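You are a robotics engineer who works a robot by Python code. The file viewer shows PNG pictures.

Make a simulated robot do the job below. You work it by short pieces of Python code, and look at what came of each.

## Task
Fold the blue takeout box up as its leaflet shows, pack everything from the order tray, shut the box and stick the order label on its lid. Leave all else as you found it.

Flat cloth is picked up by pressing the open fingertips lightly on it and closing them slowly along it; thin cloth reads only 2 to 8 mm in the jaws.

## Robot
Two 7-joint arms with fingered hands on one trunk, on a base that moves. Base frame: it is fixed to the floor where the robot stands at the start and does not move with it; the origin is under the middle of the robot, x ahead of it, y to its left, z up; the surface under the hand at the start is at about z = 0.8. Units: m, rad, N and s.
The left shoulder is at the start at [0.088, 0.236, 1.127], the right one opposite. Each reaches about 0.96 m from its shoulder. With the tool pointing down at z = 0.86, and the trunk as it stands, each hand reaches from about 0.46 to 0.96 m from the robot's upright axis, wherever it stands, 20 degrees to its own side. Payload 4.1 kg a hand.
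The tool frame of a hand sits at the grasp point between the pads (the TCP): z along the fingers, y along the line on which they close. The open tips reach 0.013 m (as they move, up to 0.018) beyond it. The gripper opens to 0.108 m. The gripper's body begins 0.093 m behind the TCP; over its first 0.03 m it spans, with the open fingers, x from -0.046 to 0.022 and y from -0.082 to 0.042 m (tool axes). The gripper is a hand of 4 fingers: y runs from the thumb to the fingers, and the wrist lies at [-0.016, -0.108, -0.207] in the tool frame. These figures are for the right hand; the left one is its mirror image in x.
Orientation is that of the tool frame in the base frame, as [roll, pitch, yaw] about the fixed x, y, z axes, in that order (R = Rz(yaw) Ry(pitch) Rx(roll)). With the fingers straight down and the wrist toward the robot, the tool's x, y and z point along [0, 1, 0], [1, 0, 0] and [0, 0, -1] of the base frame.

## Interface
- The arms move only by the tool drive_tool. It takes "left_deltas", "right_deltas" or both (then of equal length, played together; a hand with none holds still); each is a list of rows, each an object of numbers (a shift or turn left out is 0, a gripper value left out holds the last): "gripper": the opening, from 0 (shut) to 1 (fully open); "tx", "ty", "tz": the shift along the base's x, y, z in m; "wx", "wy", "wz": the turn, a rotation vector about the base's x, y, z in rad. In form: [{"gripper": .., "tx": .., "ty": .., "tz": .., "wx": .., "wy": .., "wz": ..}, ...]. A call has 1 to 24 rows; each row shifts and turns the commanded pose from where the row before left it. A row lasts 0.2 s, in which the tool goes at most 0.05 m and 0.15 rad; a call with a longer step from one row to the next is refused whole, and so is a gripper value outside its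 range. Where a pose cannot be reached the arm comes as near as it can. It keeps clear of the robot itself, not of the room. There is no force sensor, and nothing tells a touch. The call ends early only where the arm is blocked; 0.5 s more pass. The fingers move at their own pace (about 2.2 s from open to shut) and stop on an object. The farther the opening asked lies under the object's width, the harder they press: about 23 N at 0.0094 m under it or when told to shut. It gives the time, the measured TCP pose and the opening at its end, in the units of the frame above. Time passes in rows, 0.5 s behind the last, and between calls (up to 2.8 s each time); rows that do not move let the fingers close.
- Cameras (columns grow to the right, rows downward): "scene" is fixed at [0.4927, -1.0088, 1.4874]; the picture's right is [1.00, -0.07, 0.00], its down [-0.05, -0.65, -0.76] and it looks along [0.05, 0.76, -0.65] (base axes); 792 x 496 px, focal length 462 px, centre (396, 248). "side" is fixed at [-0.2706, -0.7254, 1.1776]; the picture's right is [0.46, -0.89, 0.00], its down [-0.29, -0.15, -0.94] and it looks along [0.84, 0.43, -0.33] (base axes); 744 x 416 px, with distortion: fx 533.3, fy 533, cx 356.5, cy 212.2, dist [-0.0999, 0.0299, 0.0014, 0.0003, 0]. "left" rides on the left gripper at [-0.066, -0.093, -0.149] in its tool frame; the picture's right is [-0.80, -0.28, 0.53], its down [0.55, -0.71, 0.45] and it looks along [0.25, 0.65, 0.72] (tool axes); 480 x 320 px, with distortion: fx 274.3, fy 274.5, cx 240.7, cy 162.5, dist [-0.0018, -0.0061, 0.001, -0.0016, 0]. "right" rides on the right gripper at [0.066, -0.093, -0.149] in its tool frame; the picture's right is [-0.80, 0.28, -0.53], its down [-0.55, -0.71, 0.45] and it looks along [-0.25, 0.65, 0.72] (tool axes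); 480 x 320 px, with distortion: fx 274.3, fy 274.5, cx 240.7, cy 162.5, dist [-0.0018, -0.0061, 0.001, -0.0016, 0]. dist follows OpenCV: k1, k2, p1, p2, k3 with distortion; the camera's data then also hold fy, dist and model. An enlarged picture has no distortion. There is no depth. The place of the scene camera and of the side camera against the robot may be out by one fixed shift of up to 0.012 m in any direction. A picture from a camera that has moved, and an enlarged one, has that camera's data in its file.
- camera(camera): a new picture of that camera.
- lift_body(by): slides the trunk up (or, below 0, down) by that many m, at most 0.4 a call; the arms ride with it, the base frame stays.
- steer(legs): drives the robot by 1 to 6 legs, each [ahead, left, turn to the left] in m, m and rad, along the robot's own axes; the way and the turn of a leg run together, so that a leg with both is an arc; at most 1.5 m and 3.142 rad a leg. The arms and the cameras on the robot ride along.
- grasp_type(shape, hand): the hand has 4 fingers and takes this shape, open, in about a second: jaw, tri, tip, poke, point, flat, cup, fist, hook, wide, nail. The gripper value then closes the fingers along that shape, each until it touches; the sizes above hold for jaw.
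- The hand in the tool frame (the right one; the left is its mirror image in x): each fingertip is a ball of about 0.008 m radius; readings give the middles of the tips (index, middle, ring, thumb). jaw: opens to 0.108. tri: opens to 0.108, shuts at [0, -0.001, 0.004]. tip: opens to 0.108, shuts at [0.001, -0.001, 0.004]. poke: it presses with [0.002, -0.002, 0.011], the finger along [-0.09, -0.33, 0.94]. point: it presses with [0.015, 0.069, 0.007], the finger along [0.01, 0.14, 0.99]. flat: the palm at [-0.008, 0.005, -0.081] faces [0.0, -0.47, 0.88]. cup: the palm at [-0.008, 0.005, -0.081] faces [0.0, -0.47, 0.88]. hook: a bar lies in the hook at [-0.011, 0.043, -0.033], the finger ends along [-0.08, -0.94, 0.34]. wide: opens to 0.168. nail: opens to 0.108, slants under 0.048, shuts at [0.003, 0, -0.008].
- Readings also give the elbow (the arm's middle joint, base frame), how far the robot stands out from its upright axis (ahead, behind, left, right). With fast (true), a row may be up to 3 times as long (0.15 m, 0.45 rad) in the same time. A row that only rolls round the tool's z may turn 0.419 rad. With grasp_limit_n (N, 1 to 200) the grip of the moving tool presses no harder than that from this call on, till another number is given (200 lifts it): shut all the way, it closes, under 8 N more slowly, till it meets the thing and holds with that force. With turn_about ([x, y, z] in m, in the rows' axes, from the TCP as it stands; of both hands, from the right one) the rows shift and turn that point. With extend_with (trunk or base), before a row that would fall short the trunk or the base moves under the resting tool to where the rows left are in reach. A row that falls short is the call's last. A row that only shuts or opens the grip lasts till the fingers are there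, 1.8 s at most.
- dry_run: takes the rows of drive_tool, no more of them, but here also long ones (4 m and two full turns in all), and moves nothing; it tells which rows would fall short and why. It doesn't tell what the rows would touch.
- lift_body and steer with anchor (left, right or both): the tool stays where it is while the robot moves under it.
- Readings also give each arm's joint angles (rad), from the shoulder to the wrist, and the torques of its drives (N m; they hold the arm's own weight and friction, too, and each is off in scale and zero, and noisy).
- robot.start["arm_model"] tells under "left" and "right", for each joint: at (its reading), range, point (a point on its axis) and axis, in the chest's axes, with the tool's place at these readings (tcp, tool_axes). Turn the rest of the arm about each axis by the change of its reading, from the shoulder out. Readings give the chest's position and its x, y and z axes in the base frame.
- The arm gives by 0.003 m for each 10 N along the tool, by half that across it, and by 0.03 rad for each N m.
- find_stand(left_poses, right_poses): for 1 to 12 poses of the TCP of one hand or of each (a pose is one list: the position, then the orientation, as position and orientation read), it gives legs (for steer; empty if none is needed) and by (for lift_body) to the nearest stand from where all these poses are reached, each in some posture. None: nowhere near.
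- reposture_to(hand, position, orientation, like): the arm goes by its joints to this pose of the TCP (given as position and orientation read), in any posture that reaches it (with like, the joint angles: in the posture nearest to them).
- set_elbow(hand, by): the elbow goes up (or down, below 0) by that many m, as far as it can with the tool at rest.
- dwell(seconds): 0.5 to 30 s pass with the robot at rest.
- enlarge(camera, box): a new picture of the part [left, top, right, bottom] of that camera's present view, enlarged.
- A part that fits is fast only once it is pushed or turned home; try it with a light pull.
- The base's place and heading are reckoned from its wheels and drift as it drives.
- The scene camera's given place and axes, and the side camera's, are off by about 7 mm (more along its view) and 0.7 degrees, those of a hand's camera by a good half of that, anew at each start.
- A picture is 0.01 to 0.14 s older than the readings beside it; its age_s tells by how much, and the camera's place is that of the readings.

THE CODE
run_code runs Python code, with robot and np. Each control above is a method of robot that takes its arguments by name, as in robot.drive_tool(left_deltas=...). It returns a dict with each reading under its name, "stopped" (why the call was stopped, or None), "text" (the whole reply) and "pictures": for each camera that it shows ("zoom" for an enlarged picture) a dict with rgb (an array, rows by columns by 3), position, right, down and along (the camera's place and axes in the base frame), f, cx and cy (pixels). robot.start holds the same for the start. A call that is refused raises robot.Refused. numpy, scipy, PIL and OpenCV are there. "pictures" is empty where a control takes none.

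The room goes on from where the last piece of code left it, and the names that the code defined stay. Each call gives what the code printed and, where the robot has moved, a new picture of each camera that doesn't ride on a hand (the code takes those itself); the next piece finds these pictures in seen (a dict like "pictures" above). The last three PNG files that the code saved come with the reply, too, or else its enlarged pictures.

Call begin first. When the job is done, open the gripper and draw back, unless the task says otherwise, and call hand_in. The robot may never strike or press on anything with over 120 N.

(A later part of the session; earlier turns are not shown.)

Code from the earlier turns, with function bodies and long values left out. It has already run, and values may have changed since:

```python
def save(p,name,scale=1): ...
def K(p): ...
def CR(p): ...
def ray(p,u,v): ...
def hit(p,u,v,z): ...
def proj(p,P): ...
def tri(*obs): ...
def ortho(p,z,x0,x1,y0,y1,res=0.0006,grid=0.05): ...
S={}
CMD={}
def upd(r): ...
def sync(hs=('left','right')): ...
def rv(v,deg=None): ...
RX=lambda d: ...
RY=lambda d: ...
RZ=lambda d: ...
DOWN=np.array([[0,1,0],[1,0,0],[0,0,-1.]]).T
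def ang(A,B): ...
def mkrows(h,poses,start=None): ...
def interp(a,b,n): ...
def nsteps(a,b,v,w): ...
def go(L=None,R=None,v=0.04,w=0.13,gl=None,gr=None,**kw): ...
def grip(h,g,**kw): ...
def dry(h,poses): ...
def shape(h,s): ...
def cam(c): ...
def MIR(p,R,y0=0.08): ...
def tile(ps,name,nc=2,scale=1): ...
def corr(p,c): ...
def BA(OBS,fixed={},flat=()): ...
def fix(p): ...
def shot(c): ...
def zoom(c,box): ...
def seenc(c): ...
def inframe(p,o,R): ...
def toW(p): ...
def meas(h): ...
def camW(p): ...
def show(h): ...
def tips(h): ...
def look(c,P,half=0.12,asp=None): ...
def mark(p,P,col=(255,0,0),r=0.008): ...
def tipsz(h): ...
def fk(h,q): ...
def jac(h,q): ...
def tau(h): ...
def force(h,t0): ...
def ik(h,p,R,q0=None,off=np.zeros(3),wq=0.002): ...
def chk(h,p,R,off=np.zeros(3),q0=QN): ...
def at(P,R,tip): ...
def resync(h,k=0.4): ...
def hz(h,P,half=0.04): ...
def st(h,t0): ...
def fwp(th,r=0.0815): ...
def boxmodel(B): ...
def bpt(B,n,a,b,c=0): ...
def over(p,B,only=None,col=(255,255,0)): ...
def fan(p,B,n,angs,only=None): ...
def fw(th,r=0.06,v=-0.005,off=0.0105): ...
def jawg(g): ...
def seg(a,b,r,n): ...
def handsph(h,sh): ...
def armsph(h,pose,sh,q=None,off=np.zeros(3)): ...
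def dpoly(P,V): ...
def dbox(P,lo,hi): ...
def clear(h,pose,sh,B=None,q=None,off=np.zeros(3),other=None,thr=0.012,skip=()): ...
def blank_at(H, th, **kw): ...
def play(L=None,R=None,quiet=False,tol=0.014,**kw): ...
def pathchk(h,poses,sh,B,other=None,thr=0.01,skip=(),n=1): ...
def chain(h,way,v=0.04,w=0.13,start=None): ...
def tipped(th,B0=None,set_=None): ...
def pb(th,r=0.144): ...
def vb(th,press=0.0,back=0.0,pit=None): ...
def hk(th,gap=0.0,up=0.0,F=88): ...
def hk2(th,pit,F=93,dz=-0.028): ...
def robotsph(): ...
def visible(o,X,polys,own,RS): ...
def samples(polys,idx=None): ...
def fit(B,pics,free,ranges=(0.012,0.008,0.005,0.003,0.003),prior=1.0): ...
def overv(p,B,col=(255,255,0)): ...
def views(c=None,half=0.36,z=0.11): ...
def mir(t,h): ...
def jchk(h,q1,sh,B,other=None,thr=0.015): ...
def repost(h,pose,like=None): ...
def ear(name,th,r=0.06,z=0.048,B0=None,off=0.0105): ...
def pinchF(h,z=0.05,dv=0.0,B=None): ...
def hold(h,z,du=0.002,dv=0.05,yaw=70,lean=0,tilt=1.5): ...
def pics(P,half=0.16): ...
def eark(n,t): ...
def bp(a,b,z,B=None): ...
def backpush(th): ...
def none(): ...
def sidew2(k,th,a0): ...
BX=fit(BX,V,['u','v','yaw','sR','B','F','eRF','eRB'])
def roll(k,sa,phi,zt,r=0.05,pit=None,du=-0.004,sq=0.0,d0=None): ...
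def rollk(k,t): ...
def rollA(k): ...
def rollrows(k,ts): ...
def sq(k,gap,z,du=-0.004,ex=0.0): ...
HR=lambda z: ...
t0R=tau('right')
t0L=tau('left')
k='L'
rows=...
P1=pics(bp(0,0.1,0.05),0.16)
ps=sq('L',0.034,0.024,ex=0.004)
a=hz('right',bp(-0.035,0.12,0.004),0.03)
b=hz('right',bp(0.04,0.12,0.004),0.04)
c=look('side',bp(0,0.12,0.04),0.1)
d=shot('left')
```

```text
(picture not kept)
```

```python
BX.update(sL=90,tL=90,iL=90,eLF=90,eLB=90,eRF=90,eRB=90)
P=views()+[shot('left'),shot('right')]
B2=fit(BX,P,['u','v','yaw','F','B','lid','tuck']); BX.update(B2)
tile([overv(p,B2) for p in P],'a.png'); none()
def tuckpose(th,al,lead=0,gam=30,b=0.04,d=0.055,h='left'):
    s=1 if h=='left' else -1
    B=dict(BX,lid=al,tuck=th); Rt=boxmodel(dict(B,tuck=th+lead))[1]['tuck'][0]
    y=-Rt[:,2]; z=-np.cos(np.radians(gam))*Rt[:,0]-s*np.sin(np.radians(gam))*Rt[:,1]
    R=np.stack([np.cross(y,z),y,z],1)
    return at(bpt(B,'tuck',0.331+d,s*b),R,[0,-0.001,0.003]),B
oth=armsph('right',meas('right'),'jaw',np.array(S['right_joint angles']))
TK=[(0,0,0),(10,-1,15),(30,-4,12),(60,-9,5),(90,-13,0),(105,-15,-3),(118,-16,-6)]
for gam in (0,25,45):
  for q0 in ([0.9,1.0,-0.7,1.9,1.0,-1.1,0.5],[0.9,1.0,-1.7,1.6,-0.5,0.5,1.2]):
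    q=np.array(q0); print('gam',gam)
    for th,al,ld in TK:
        ps,B=tuckpose(th,al,ld,gam); q,e,m=ik('left',ps[0],ps[1],q,wq=0.001)
        print('  ',th,'e %.3f m %.2f'%(e,m),q.round(2),clear('left',ps,'jaw0',B,q,other=oth,thr=0.015,skip=('tuck',)))
for th,al,ld in TK: print(th,clear('right',meas('right'),'jaw',dict(BX,lid=al,tuck=th),np.array(S['right_joint angles']),thr=0.03,skip=('base','table','sR','tR','iR','eRF','eRB')))
```

```text
{'u': -0.1265, 'v': -0.0135, 'yaw': 0.5, 'F': 89.3, 'B': 85.6, 'lid': 1.2, 'tuck': -1.4}
gam 0
   0 e 0.000 m 0.20 [ 0.98  0.52 -0.96  2.03  0.6  -1.8   1.34] []
   10 e 0.000 m 0.28 [ 0.89  0.56 -1.18  2.16  0.05 -1.72  1.46] []
   30 e 0.000 m 0.33 [ 0.84  0.57 -1.33  2.15 -0.31 -1.68  1.54] []
   60 e 0.000 m 0.37 [ 0.79  0.57 -1.5   2.   -0.74 -1.64  1.71] []
   90 e 0.000 m 0.31 [ 0.77  0.52 -1.65  1.7  -1.12 -1.7   1.97] []
   105 e 0.000 m 0.24 [ 0.77  0.46 -1.69  1.5  -1.26 -1.76  2.1 ] []
   118 e 0.000 m 0.17 [ 0.76  0.4  -1.71  1.3  -1.36 -1.84  2.21] ['wrist-F -12', 'fore-F -7']
gam 0
   0 e 0.000 m 0.42 [ 1.66  0.76 -1.79  2.09  0.92 -1.19  1.89] []
   10 e 0.000 m 0.29 [ 1.55  0.72 -1.89  2.23  0.33 -1.5   2.17] []
   30 e 0.000 m 0.29 [ 1.48  0.64 -2.01  2.22  0.03 -1.72  2.27] []
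   60 e 0.000 m 0.04 [ 1.39  0.51 -2.17  2.09 -0.28 -1.97  2.36] []
   90 e 0.000 m 0.02 [ 1.06  0.47 -2.01  1.73 -0.84 -1.99  2.16] []
   105 e 0.000 m 0.02 [ 0.97  0.42 -1.98  1.52 -1.02 -1.99  2.2 ] []
   118 e 0.000 m 0.02 [ 0.89  0.38 -1.92  1.31 -1.17 -1.99  2.26] ['wrist-F -12', 'fore-F -7']
gam 25
   0 e 0.000 m 0.40 [ 0.75  0.59 -0.76  2.12  0.62 -1.48  1.39] []
   10 e 0.000 m 0.31 [ 0.56  0.58 -0.86  2.21  0.05 -1.25  1.36] []
   30 e 0.000 m 0.34 [ 0.42  0.55 -0.9   2.17 -0.32 -1.04  1.38] []
   60 e 0.000 m 0.53 [ 0.23  0.49 -0.85  1.99 -0.9  -0.67  1.6 ] []
   90 e 0.000 m 0.60 [ 0.36  0.61 -1.03  1.69 -1.69 -0.84  2.4 ] []
   105 e 0.000 m 0.43 [ 0.41  0.59 -1.09  1.53 -1.9  -1.02  2.57] []
   118 e 0.000 m 0.32 [ 0.45  0.54 -1.13  1.35 -2.05 -1.18  2.68] ['wrist-F -16', 'fore-F -12', 'wrist-eLF -14', 'fore-eLF -9', 'wrist-sL -19', 'fore-sL -14', 'wrist-tL -18', 'fore-tL -13', 'wrist-iL -15', 'fore-iL -10']
gam 25
   0 e 0.000 m 0.38 [ 1.45  0.96 -1.71  2.14  0.63 -0.84  2.09] []
   10 e 0.000 m 0.31 [ 1.22  0.93 -1.68  2.2  -0.05 -1.08  2.23] []
   30 e 0.000 m 0.35 [ 1.1   0.89 -1.71  2.17 -0.42 -1.2   2.27] []
   60 e 0.000 m 0.50 [ 1.    0.82 -1.78  2.01 -0.85 -1.32  2.36] []
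   90 e 0.000 m 0.51 [ 0.94  0.7  -1.85  1.71 -1.23 -1.5   2.48] []
   105 e 0.000 m 0.41 [ 0.91  0.63 -1.87  1.52 -1.37 -1.6   2.54] []
   118 e 0.000 m 0.32 [ 0.89  0.55 -1.88  1.33 -1.47 -1.69  2.59] ['wrist-F -16', 'fore-F -12', 'wrist-eLF -14', 'fore-eLF -9', 'wrist-sL -19', 'fore-sL -14', 'wrist-tL -18', 'fore-tL -13', 'wrist-iL -15', 'fore-iL -10']
gam 45
   0 e 0.000 m 0.39 [ 0.54  0.55 -0.58  2.12  0.66 -1.2   1.36] []
   10 e 0.000 m 0.34 [ 0.34  0.49 -0.61  2.17  0.26 -0.89  1.18] []
   30 e 0.000 m 0.38 [ 0.21  0.42 -0.61  2.13  0.06 -0.62  1.06] []
   60 e 0.000 m 0.51 [ 0.07  0.31 -0.56  2.   -0.09 -0.19  0.85] []
   90 e 0.000 m 0.62 [ 0.02  0.22 -0.52  1.74 -0.12  0.36  0.59] []
   105 e 0.000 m 0.60 [ 0.05  0.19 -0.51  1.58 -0.11  0.63  0.47] []
   118 e 0.000 m 0.58 [ 0.11  0.18 -0.51  1.41 -0.1   0.87  0.37] []
gam 45
   0 e 0.000 m 0.42 [ 1.15  1.03 -1.53  2.1   0.37 -0.57  2.25] []
   10 e 0.000 m 0.43 [ 0.82  0.97 -1.31  2.08 -0.27 -0.65  2.28] []
   30 e 0.000 m 0.51 [ 0.63  0.89 -1.19  2.01 -0.68 -0.6   2.32] []
   60 e 0.000 m 0.29 [ 0.52  0.83 -1.1   1.83 -1.39 -0.56  2.71] []
   90 e 0.000 m 0.02 [ 0.64  0.79 -1.32  1.59 -1.83 -0.95  2.98] []
   105 e 0.000 m 0.02 [ 0.79  0.73 -1.57  1.42 -1.82 -1.26  2.98] []
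   118 e 0.000 m 0.02 [ 0.85  0.64 -1.71  1.24 -1.83 -1.47  2.98] []
0 ['f2-B 19', 'palm-B 29', 'f2-lid 29', 'palm-lid 28']
10 ['f2-B 19', 'palm-B 29', 'f2-lid 29', 'palm-lid 28']
30 ['f2-B 19', 'palm-B 29', 'f2-lid 29', 'palm-lid 29']
60 ['f2-B 19', 'palm-B 29', 'f2-lid 29', 'palm-lid 29']
90 ['f2-B 19', 'palm-B 29', 'f2-lid 29', 'palm-lid 29']
105 ['f2-B 19', 'palm-B 29', 'f2-lid 29', 'palm-lid 29']
118 ['f2-B 19', 'palm-B 29', 'f2-lid 29', 'palm-lid 29']
at 685 s; pictures: a.png, n.png
```

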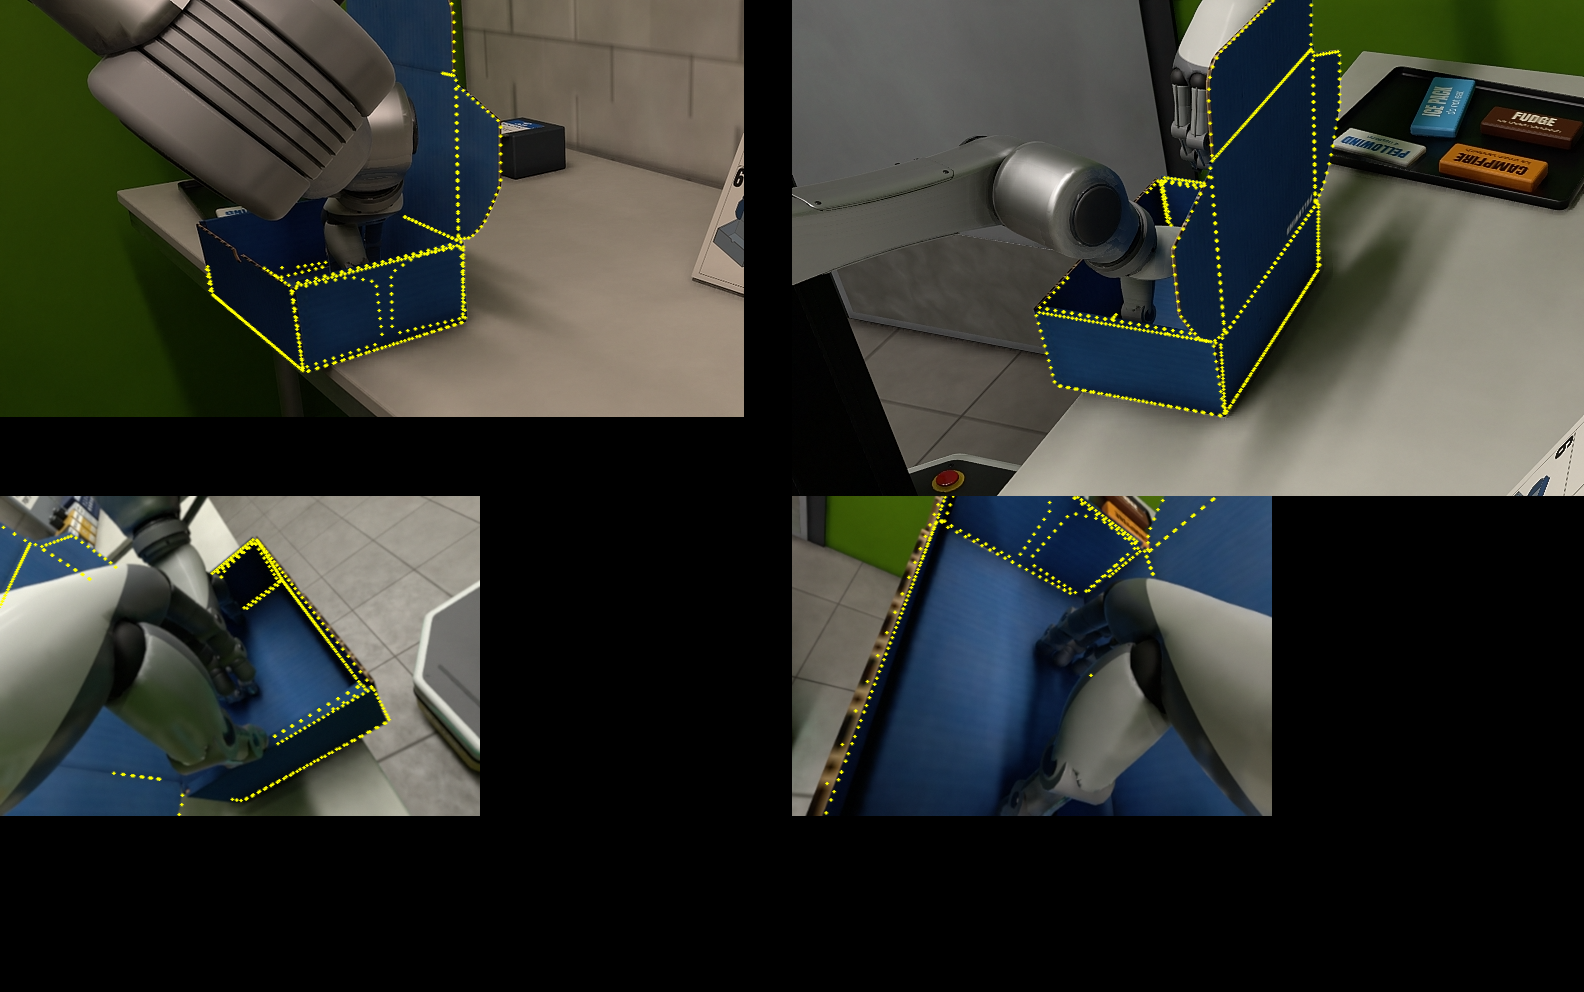

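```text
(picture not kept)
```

```python
TK=[(-1.4,1.2,0),(10,-1,15),(30,-6,12),(60,-14,5),(90,-21,-2),(105,-24,-6),(118,-26,-9)]
def tk(t,**kw):
    a=[np.interp(t,range(len(TK)),[q[i] for q in TK]) for i in range(3)]; return tuckpose(*a,gam=25,b=0.03,**kw)
q=np.array([0.75,0.59,-0.76,2.12,0.62,-1.48,1.39])
for t in range(7):
    ps,B=tk(t); q,e,m=ik('left',ps[0],ps[1],q,wq=0.001)
    print('  ',t,ps[0].round(3),'e %.3f m %.2f'%(e,m),q.round(2),clear('left',ps,'jaw0',B,q,other=oth,thr=0.025,skip=('tuck',)))
pl=CMD['left']
w=chain('left',[(np.array([-0.15,0.13,0.2]),pl[1]),(np.array([-0.16,0.2,0.33]),RZ(-75)@DOWN)])
pathchk('left',w,'jaw',BX,other=oth,thr=0.02); play(L=w)
ps=tk(0)[0]; PL=(ps[0]-ps[1][:,2]*0.11+np.array([-0.03,0.03,0]),ps[1]); print(PL[0])
q=chk('left',*PL,q0=np.array([0.75,0.59,-0.76,2.12,0.62,-1.48,1.39]))
ok=jchk('left',q,'jaw',BX,other=oth,thr=0.025); print(ok)
```

```text
0 [-0.022  0.019  0.305] e 0.000 m 0.40 [ 0.76  0.57 -0.77  2.12  0.61 -1.49  1.41] []
   1 [-0.026  0.019  0.305] e 0.000 m 0.32 [ 0.58  0.56 -0.89  2.2   0.04 -1.26  1.38] []
   2 [-0.026  0.019  0.3  ] e 0.000 m 0.36 [ 0.47  0.55 -0.92  2.15 -0.27 -1.08  1.4 ] []
   3 [-0.023  0.019  0.284] e 0.000 m 0.52 [ 0.32  0.49 -0.89  1.99 -0.72 -0.77  1.54] []
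   4 [-0.018  0.019  0.258] e 0.000 m 0.78 [ 0.36  0.56 -0.98  1.73 -1.41 -0.71  2.19] []
   5 [-0.014  0.019  0.243] e 0.000 m 0.57 [ 0.41  0.57 -1.05  1.6  -1.66 -0.83  2.44] []
   6 [-0.011  0.019  0.23 ] e 0.000 m 0.41 [ 0.46  0.55 -1.11  1.45 -1.84 -0.98  2.59] ['wrist-F 19', 'fore-F 24', 'wrist-eLF 22', 'wrist-sL 19', 'fore-sL 23', 'wrist-tL 19', 'fore-tL 23', 'wrist-iL 19', 'fore-iL 24']
5 e 0.000 m 0.31 [ 1.83  1.42 -2.25  2.09 -0.71  0.4   2.02] []
left p [-0.1614  0.2003  0.3292] err [-1.4  0.3 -0.8] aerr [-0.4 -0.1 -0.3] gap 0.0325 q [ 1.8   1.44 -2.2   2.1  -0.76  0.42  2.06] elb [-0.353  0.539  0.704]
[-0.0444  0.0952  0.4049]
left e 0.0000 m 0.22 [ 0.81  0.76 -0.55  2.29  0.9  -1.62  1.41] elb [-0.27  0.44  0.4 ] wr [-0.14  0.2   0.59]
True
at 689 s; pictures: scene, side
```

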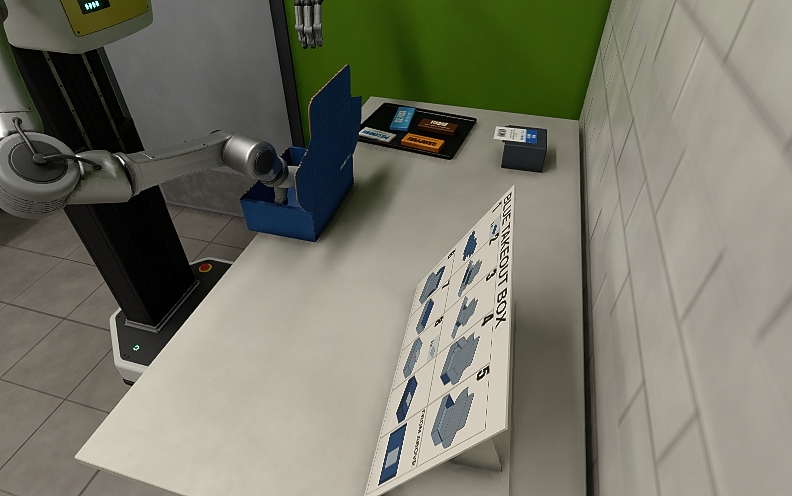

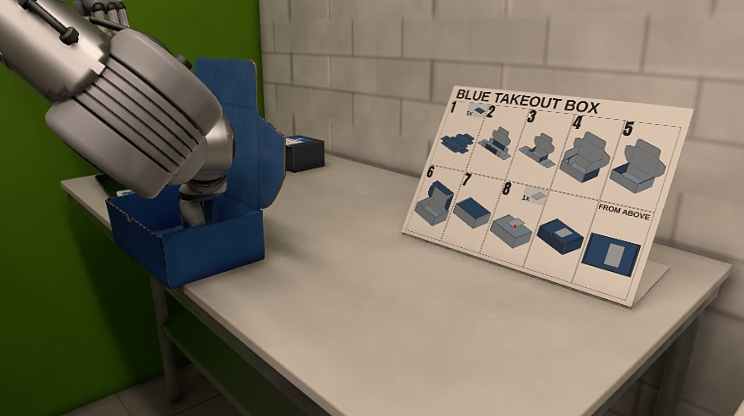

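```python
repost('left',PL,q)
ps=tk(0)[0]; pre=(ps[0]-ps[1][:,2]*0.06,ps[1])
play(L=chain('left',[pre],v=0.025)); grip('left',0.4)
print(dry('left',[ps]+[tk(t)[0] for t in np.linspace(0,6,19)[1:]]))
play(L=chain('left',[ps],v=0.012))
tile([look('side',ps[0],0.14),look('scene',ps[0],0.14),shot('left'),shot('right')],'a.png'); none()
```

```text
left p [-0.0445  0.0947  0.4048] err [-0.  -0.5 -0.1] aerr [-0.1 -0.   0.2] gap 0.0328 q [ 0.84  0.82 -0.6   2.31  0.92 -1.57  1.46] elb [-0.274  0.453  0.41 ]
left p [-0.0172  0.0455  0.3594] err [ 0.6  1.5 -0.3] aerr [ 0.1 -0.   0.1] gap 0.0328 q [ 0.85  0.68 -0.73  2.18  0.76 -1.52  1.45] elb [-0.255  0.412  0.388]
left p [-0.0171  0.0455  0.3591] err [ 0.7  1.4 -0.6] aerr [ 0.1 -0.   0.1] gap 0.0414 q [ 0.85  0.68 -0.73  2.18  0.76 -1.52  1.45] elb [-0.255  0.412  0.388]
every row is in reach
left fingertips at the last pose, as now bent (base frame): [[0.465, -0.077, 1.056], [0.477, -0.064, 1.055], [0.487, -0.049, 1.055], [0.46, -0.064, 0.998]]
{'stopped': None, 'text': 'every row is in reach\nleft fingertips at the last pose, as now bent (base frame): [[0.465, -0.077, 1.056], [0.477, -0.064, 1.055], [0.487, -0.049, 1.055], [0.46, -0.064, 0.998]]', 'every row is in reach': '', 'left fingertips at the last pose, as now bent (base frame)': [[0.465, -0.077, 1.056], [0.477, -0.064, 1.055], [0.487, -0.049, 1.055], [0.46, -0.064, 0.998]], 'pictures': {}}
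left p [-0.0213  0.0174  0.3053] err [ 0.6 -1.2 -0.2] aerr [ 0.1 -0.   0.1] gap 0.0413 q [ 0.79  0.61 -0.82  2.13  0.62 -1.46  1.46] elb [-0.264  0.392  0.354]
at 699 s; pictures: scene, side, a.png, n.png
```

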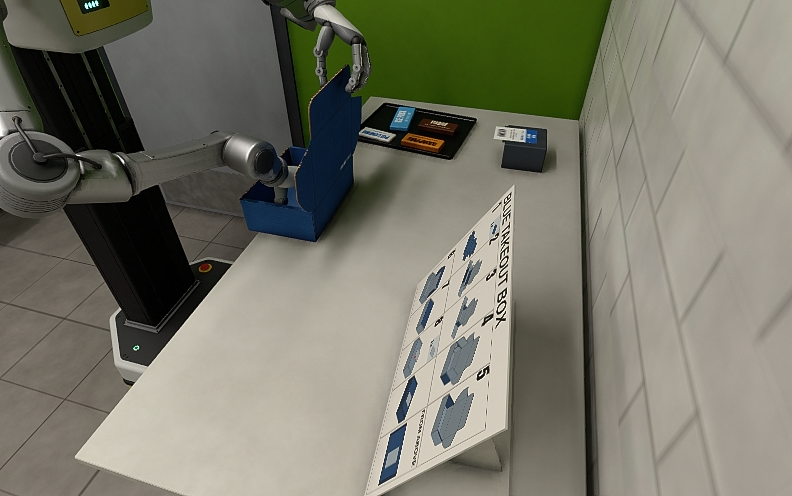

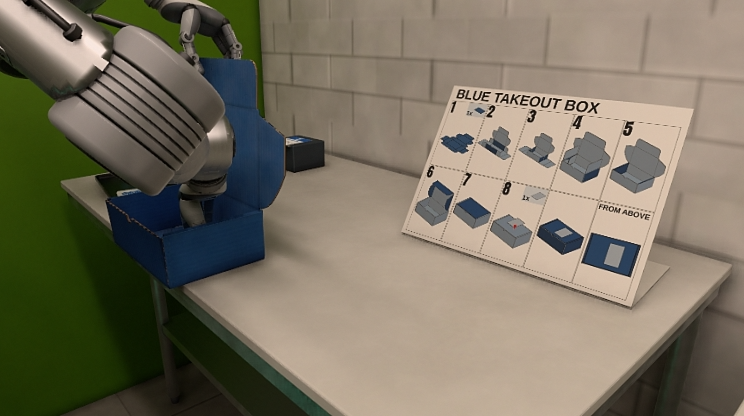

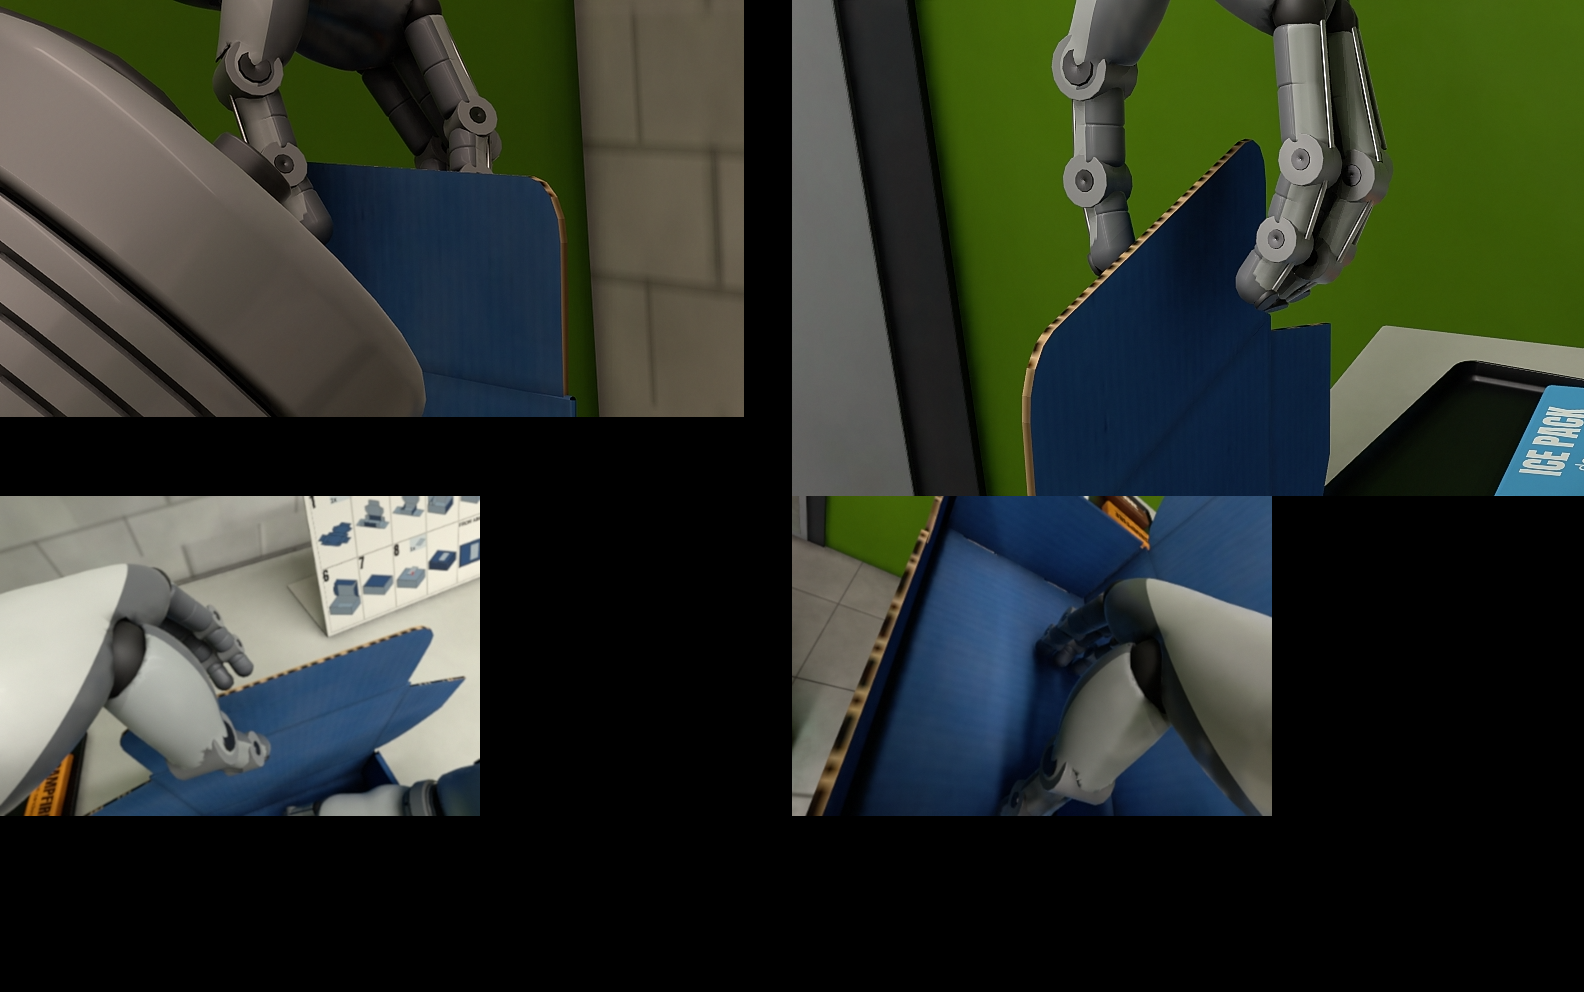

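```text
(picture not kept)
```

```python
grip('left',0.0,grasp_limit_n=20); t0L=tau('left')
play(L=[tk(t)[0] for t in np.linspace(0,2,11)[1:]]); st('left',t0L)
c=np.array([-0.04,-0.03,0.2])
P=[look('side',c,0.28),look('scene',c,0.28),shot('left'),shot('right')]
B2=fit(tk(2)[1],P,['B','lid','tuck'],ranges=(0.02,0.012,0.006,0.003))
tile([overv(p,B2) for p in P],'a.png'); none()
```

```text
left p [-0.0212  0.0172  0.3054] err [ 0.7 -1.4 -0.1] aerr [ 0.1 -0.2 -0.1] gap 0.0 q [ 0.79  0.61 -0.82  2.13  0.62 -1.46  1.46] elb [-0.264  0.392  0.354]
left p [-0.0271  0.0189  0.3034] err [-1.   0.3  3.2] aerr [-0.1  0.3 -0.1] gap 0.0 q [ 0.52  0.6  -0.97  2.17 -0.27 -1.1   1.48] elb [-0.346  0.407  0.284]
err [-1.   0.3  3.2] idx [-0.0219  0.0075  0.3062] th [-0.0331  0.0169  0.2977] F [-4.6  3.1 -7.1]
{'B': 85.2, 'lid': -1.8, 'tuck': 17.0}
at 706 s; pictures: scene, side, a.png, n.png
```

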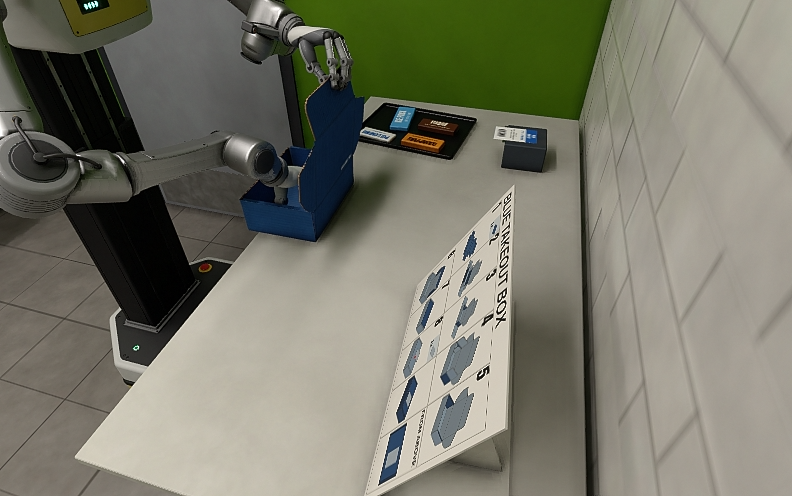

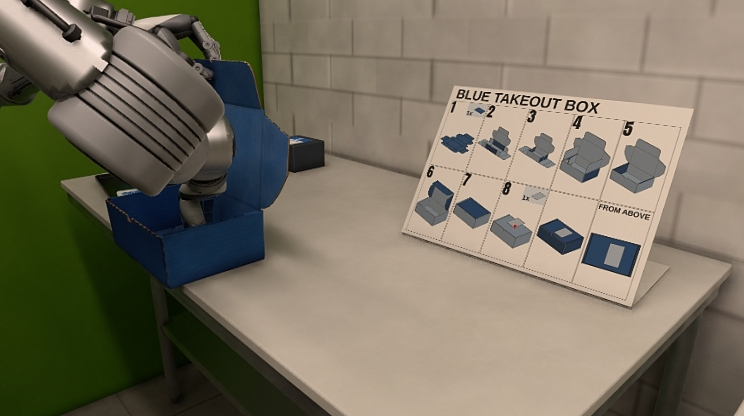

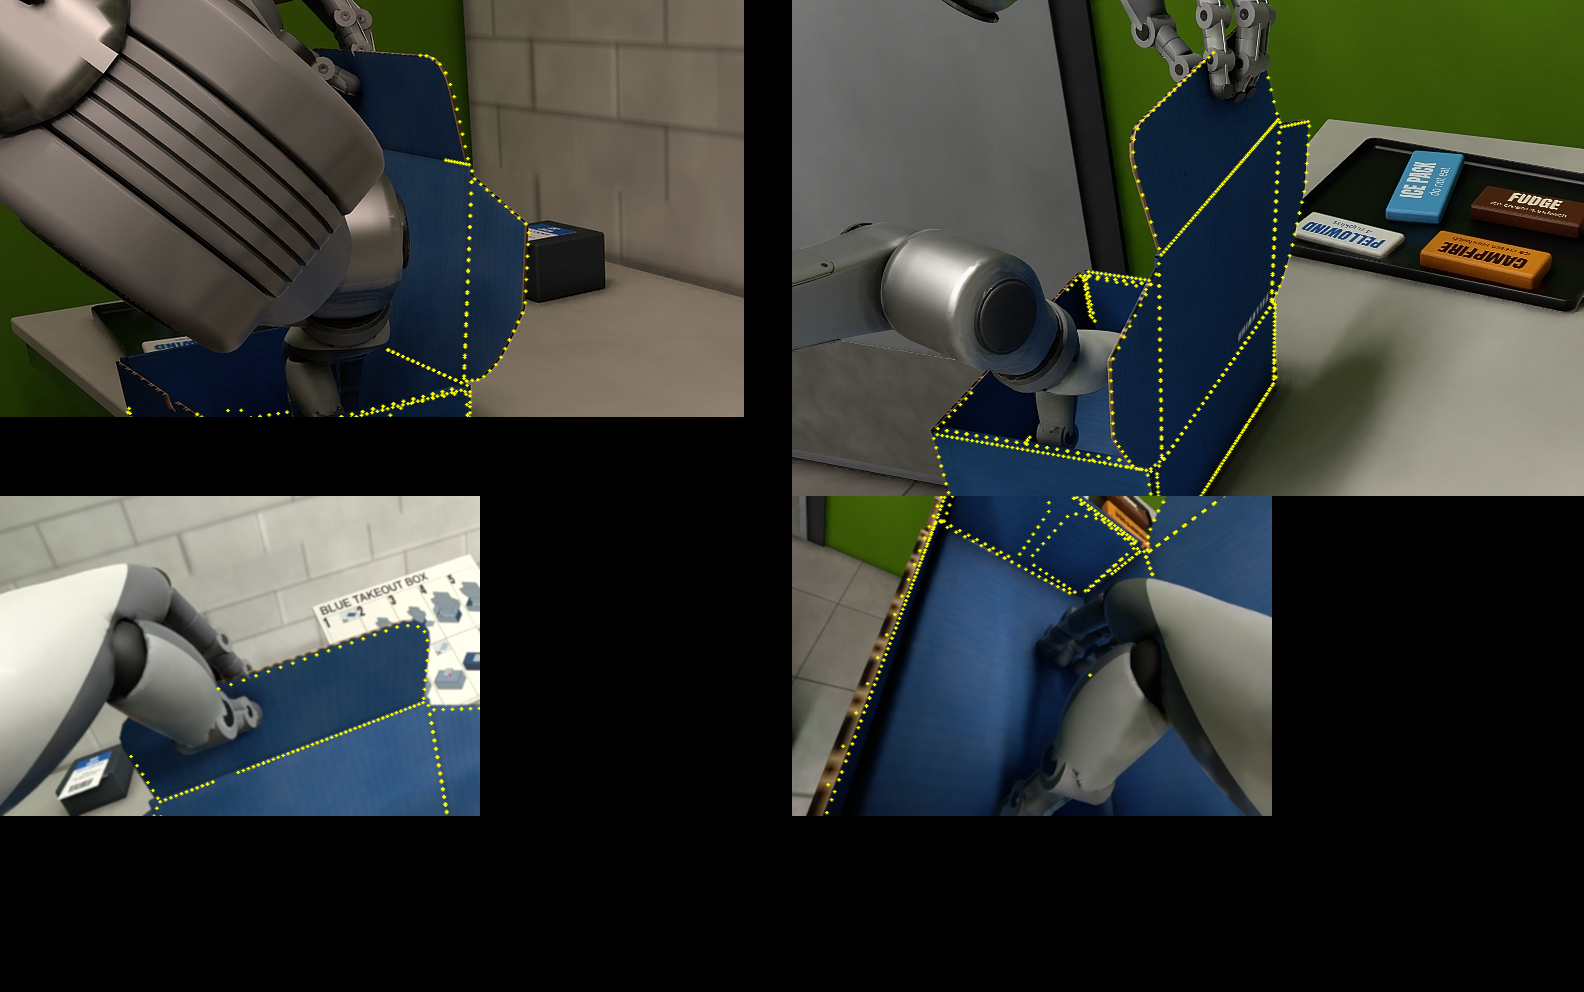

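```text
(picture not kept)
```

```python
play(L=[tk(t)[0] for t in np.linspace(2,4,15)[1:]]); st('left',t0L)
P=[look('side',c,0.28),look('scene',c,0.28),shot('left'),shot('right')]
B2=fit(tk(4)[1],P,['B','lid','tuck'],ranges=(0.02,0.012,0.006,0.003))
tile([overv(p,B2) for p in P],'a.png'); none()
```

```text
left p [-0.0186  0.02    0.2618] err [-0.7  1.3  3.6] aerr [ 0.4 -0.2 -0.3] gap 0.0 q [ 0.24  0.47 -0.8   1.74 -1.5  -0.54  2.13] elb [-0.443  0.377  0.218]
err [-0.7  1.3  3.6] idx [-0.0165  0.0121  0.2644] th [-0.0226  0.0181  0.2521] F [-11.6   6.8  -7.4]
{'B': 83.3, 'lid': -15.6, 'tuck': 89.4}
at 712 s; pictures: scene, side, a.png, n.png
```

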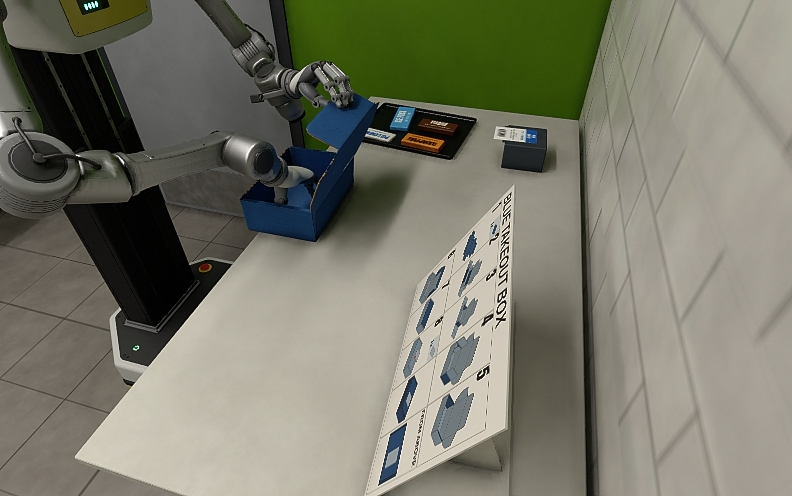

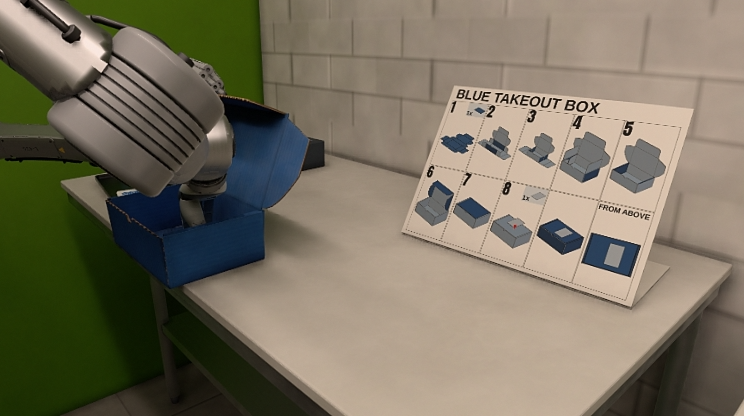

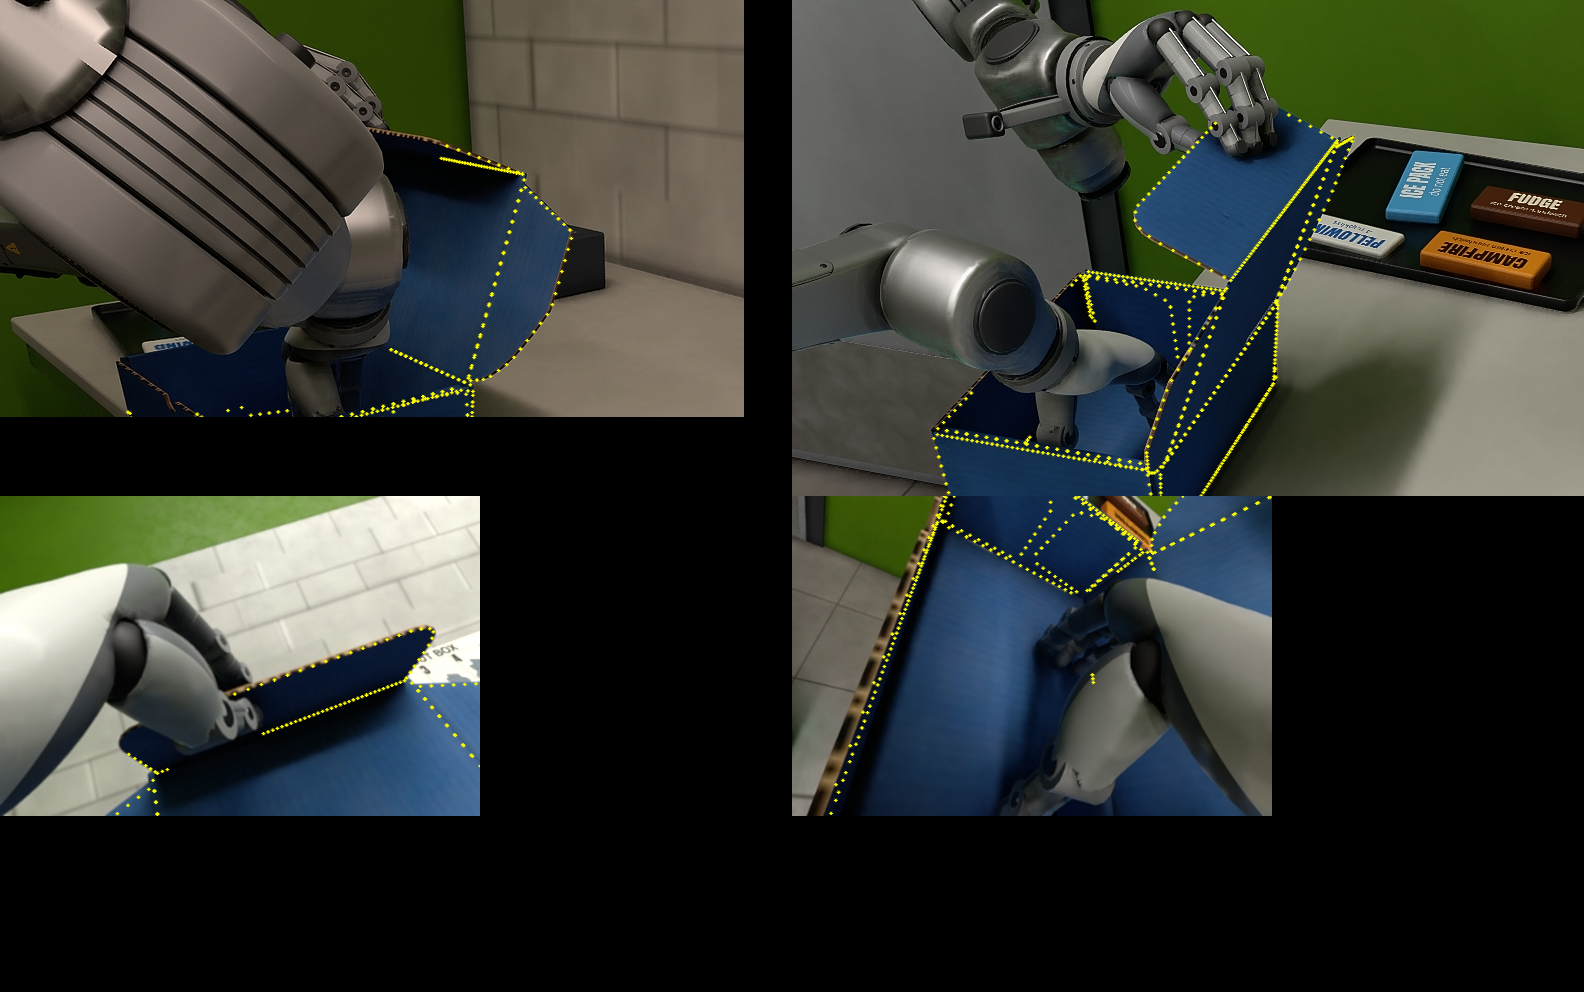

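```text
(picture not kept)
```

```python
play(L=[tk(t)[0] for t in np.linspace(4,5.2,7)[1:]]); st('left',t0L)
print(fk('left',np.array(S['left_joint angles']))[2][5])
P=[look('side',c,0.28),look('scene',c,0.28),shot('left'),shot('right')]
B2=fit(dict(tk(5.2)[1],B=83,lid=-19),P,['B','lid','tuck'],ranges=(0.02,0.012,0.006,0.003))
tile([overv(p,B2) for p in P],'a.png'); none()
```

```text
left p [-0.0146  0.0186  0.242 ] err [-0.7 -0.2  1.5] aerr [ 0.1 -0.5 -0.2] gap 0.0 q [ 0.32  0.51 -0.89  1.59 -1.85 -0.72  2.51] elb [-0.415  0.387  0.235]
err [-0.7 -0.2  1.5] idx [-0.0143  0.0076  0.244 ] th [-0.0154  0.0163  0.2302] F [-4.6  4.7 -3.6]
[-0.2239  0.1201  0.1955]
{'B': 83.2, 'lid': -18.5, 'tuck': 108.6}
at 716 s; pictures: scene, side, a.png, n.png
```

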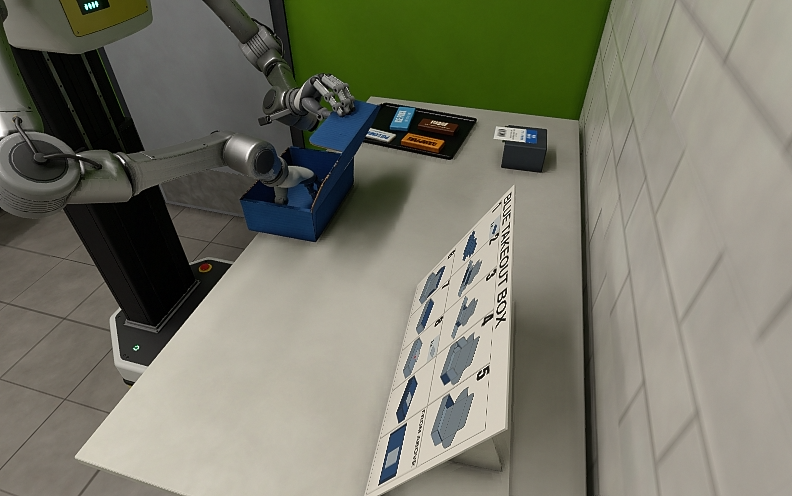

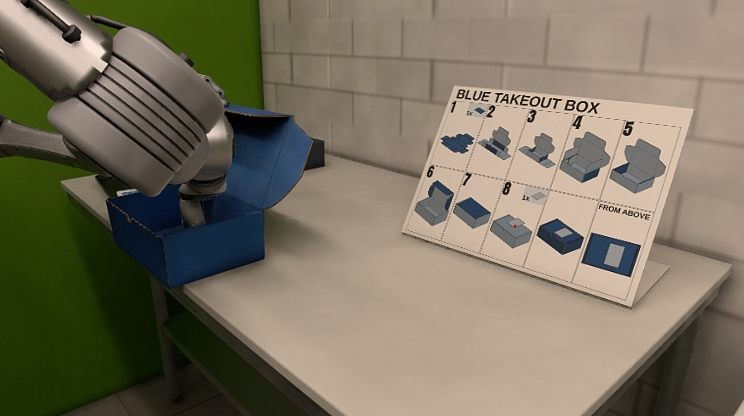

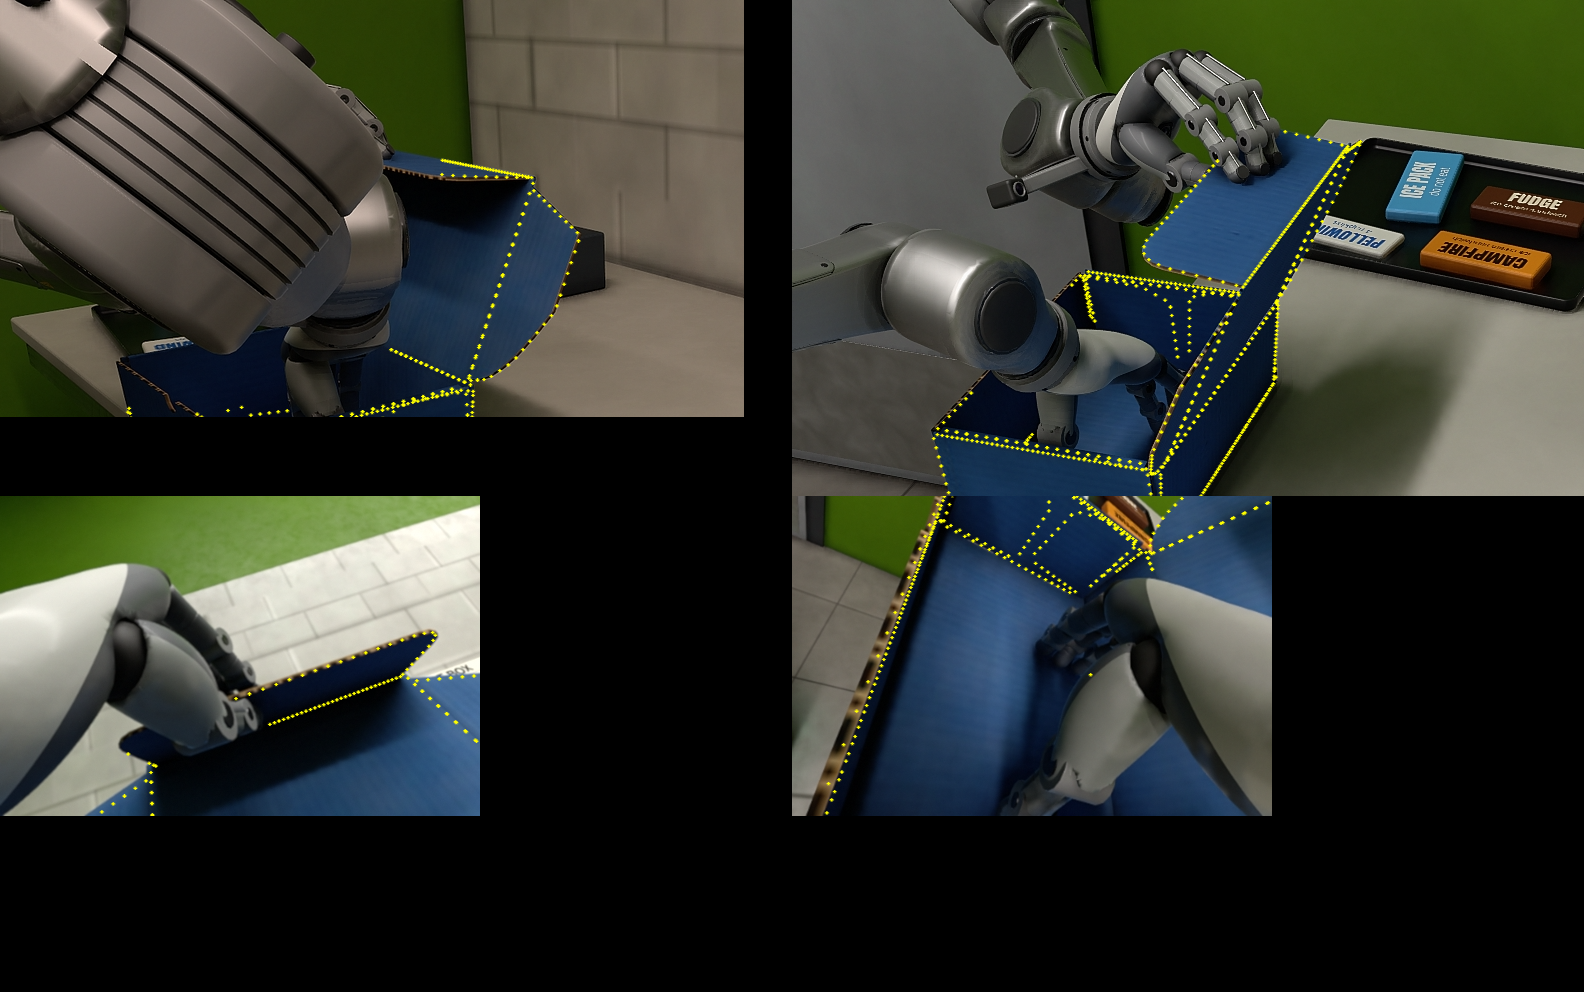

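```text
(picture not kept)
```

```python
Rt,tt=boxmodel(B2)[1]['tuck']
print([(Rt.T@(np.array(t)-tt)-[0.331,0,0]).round(3) for t in tips('left')])
loc=Rt.T@(CMD['left'][0]-tt); Rl=Rt.T@CMD['left'][1]; print(loc-[0.331,0,0])
def follow(B,lag=0,dl=np.zeros(3)):
    R_,t_=boxmodel(B)[1]['tuck']; R2=boxmodel(dict(B,tuck=B['tuck']+lag))[1]['tuck'][0]
    return (R_@(loc+dl)+t_,R2@Rl)
rows=[follow(dict(B2,tuck=108.6+12*s,lid=-18.5-3*s),-3*s,np.array([-0.002*s,0,0])) for s in np.linspace(0,1,6)[1:]]
pathchk('left',rows,'jaw0',B2,other=oth,thr=0.03,skip=('tuck',))
play(L=rows); st('left',t0L)
P=[look('side',c,0.28),look('scene',c,0.28),shot('left'),shot('right')]
B3=fit(dict(B2,tuck=120,lid=-21.5),P,['B','lid','tuck'],ranges=(0.012,0.006,0.003))
tile([overv(p,B3) for p in P],'a.png'); none()
```

```text
[array([ 0.052,  0.02 , -0.006]), array([ 0.044,  0.038, -0.006]), array([ 0.041,  0.056, -0.007]), array([0.052, 0.029, 0.008])]
[ 0.0515  0.0313 -0.0022]
0 e 0.000 m 0.45 [ 0.34  0.5  -0.9   1.54 -1.88 -0.74  2.55] ['f2-lid 26']
1 e 0.000 m 0.42 [ 0.35  0.5  -0.91  1.52 -1.91 -0.77  2.58] ['f1-lid 28', 'f2-lid 24', 'th-lid 30']
2 e 0.000 m 0.40 [ 0.36  0.5  -0.92  1.49 -1.93 -0.79  2.61] ['f1-lid 25', 'f2-lid 21', 'th-lid 27']
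3 e 0.000 m 0.37 [ 0.37  0.5  -0.93  1.47 -1.96 -0.82  2.63] ['wrist-F 26', 'f1-lid 23', 'f2-lid 19', 'th-lid 24', 'wrist-eLF 29', 'wrist-sL 25', 'wrist-tL 25', 'wrist-iL 26']
4 e 0.000 m 0.35 [ 0.38  0.5  -0.94  1.44 -1.98 -0.85  2.66] ['wrist-F 20', 'fore-F 25', 'f0-lid 28', 'f1-lid 20', 'f2-lid 17', 'th-lid 21', 'wrist-eLF 22', 'fore-eLF 27', 'wrist-sL 19', 'fore-sL 23', 'wrist-tL 19', 'fore-tL 23', 'wrist-iL 20', 'fore-iL 24']
left p [-0.0061  0.0189  0.231 ] err [-1.2  0.2  2.4] aerr [-0.1 -0.4  0. ] gap 0.0 q [ 0.37  0.5  -0.94  1.46 -1.99 -0.85  2.65] elb [-0.395  0.382  0.239]
err [-1.2  0.2  2.4] idx [-0.0064  0.0071  0.2347] th [-0.0056  0.0165  0.2202] F [-3.   4.5 -3.6]
{'B': 83.2, 'lid': -22.2, 'tuck': 119.9}
at 720 s; pictures: scene, side, a.png, n.png
```

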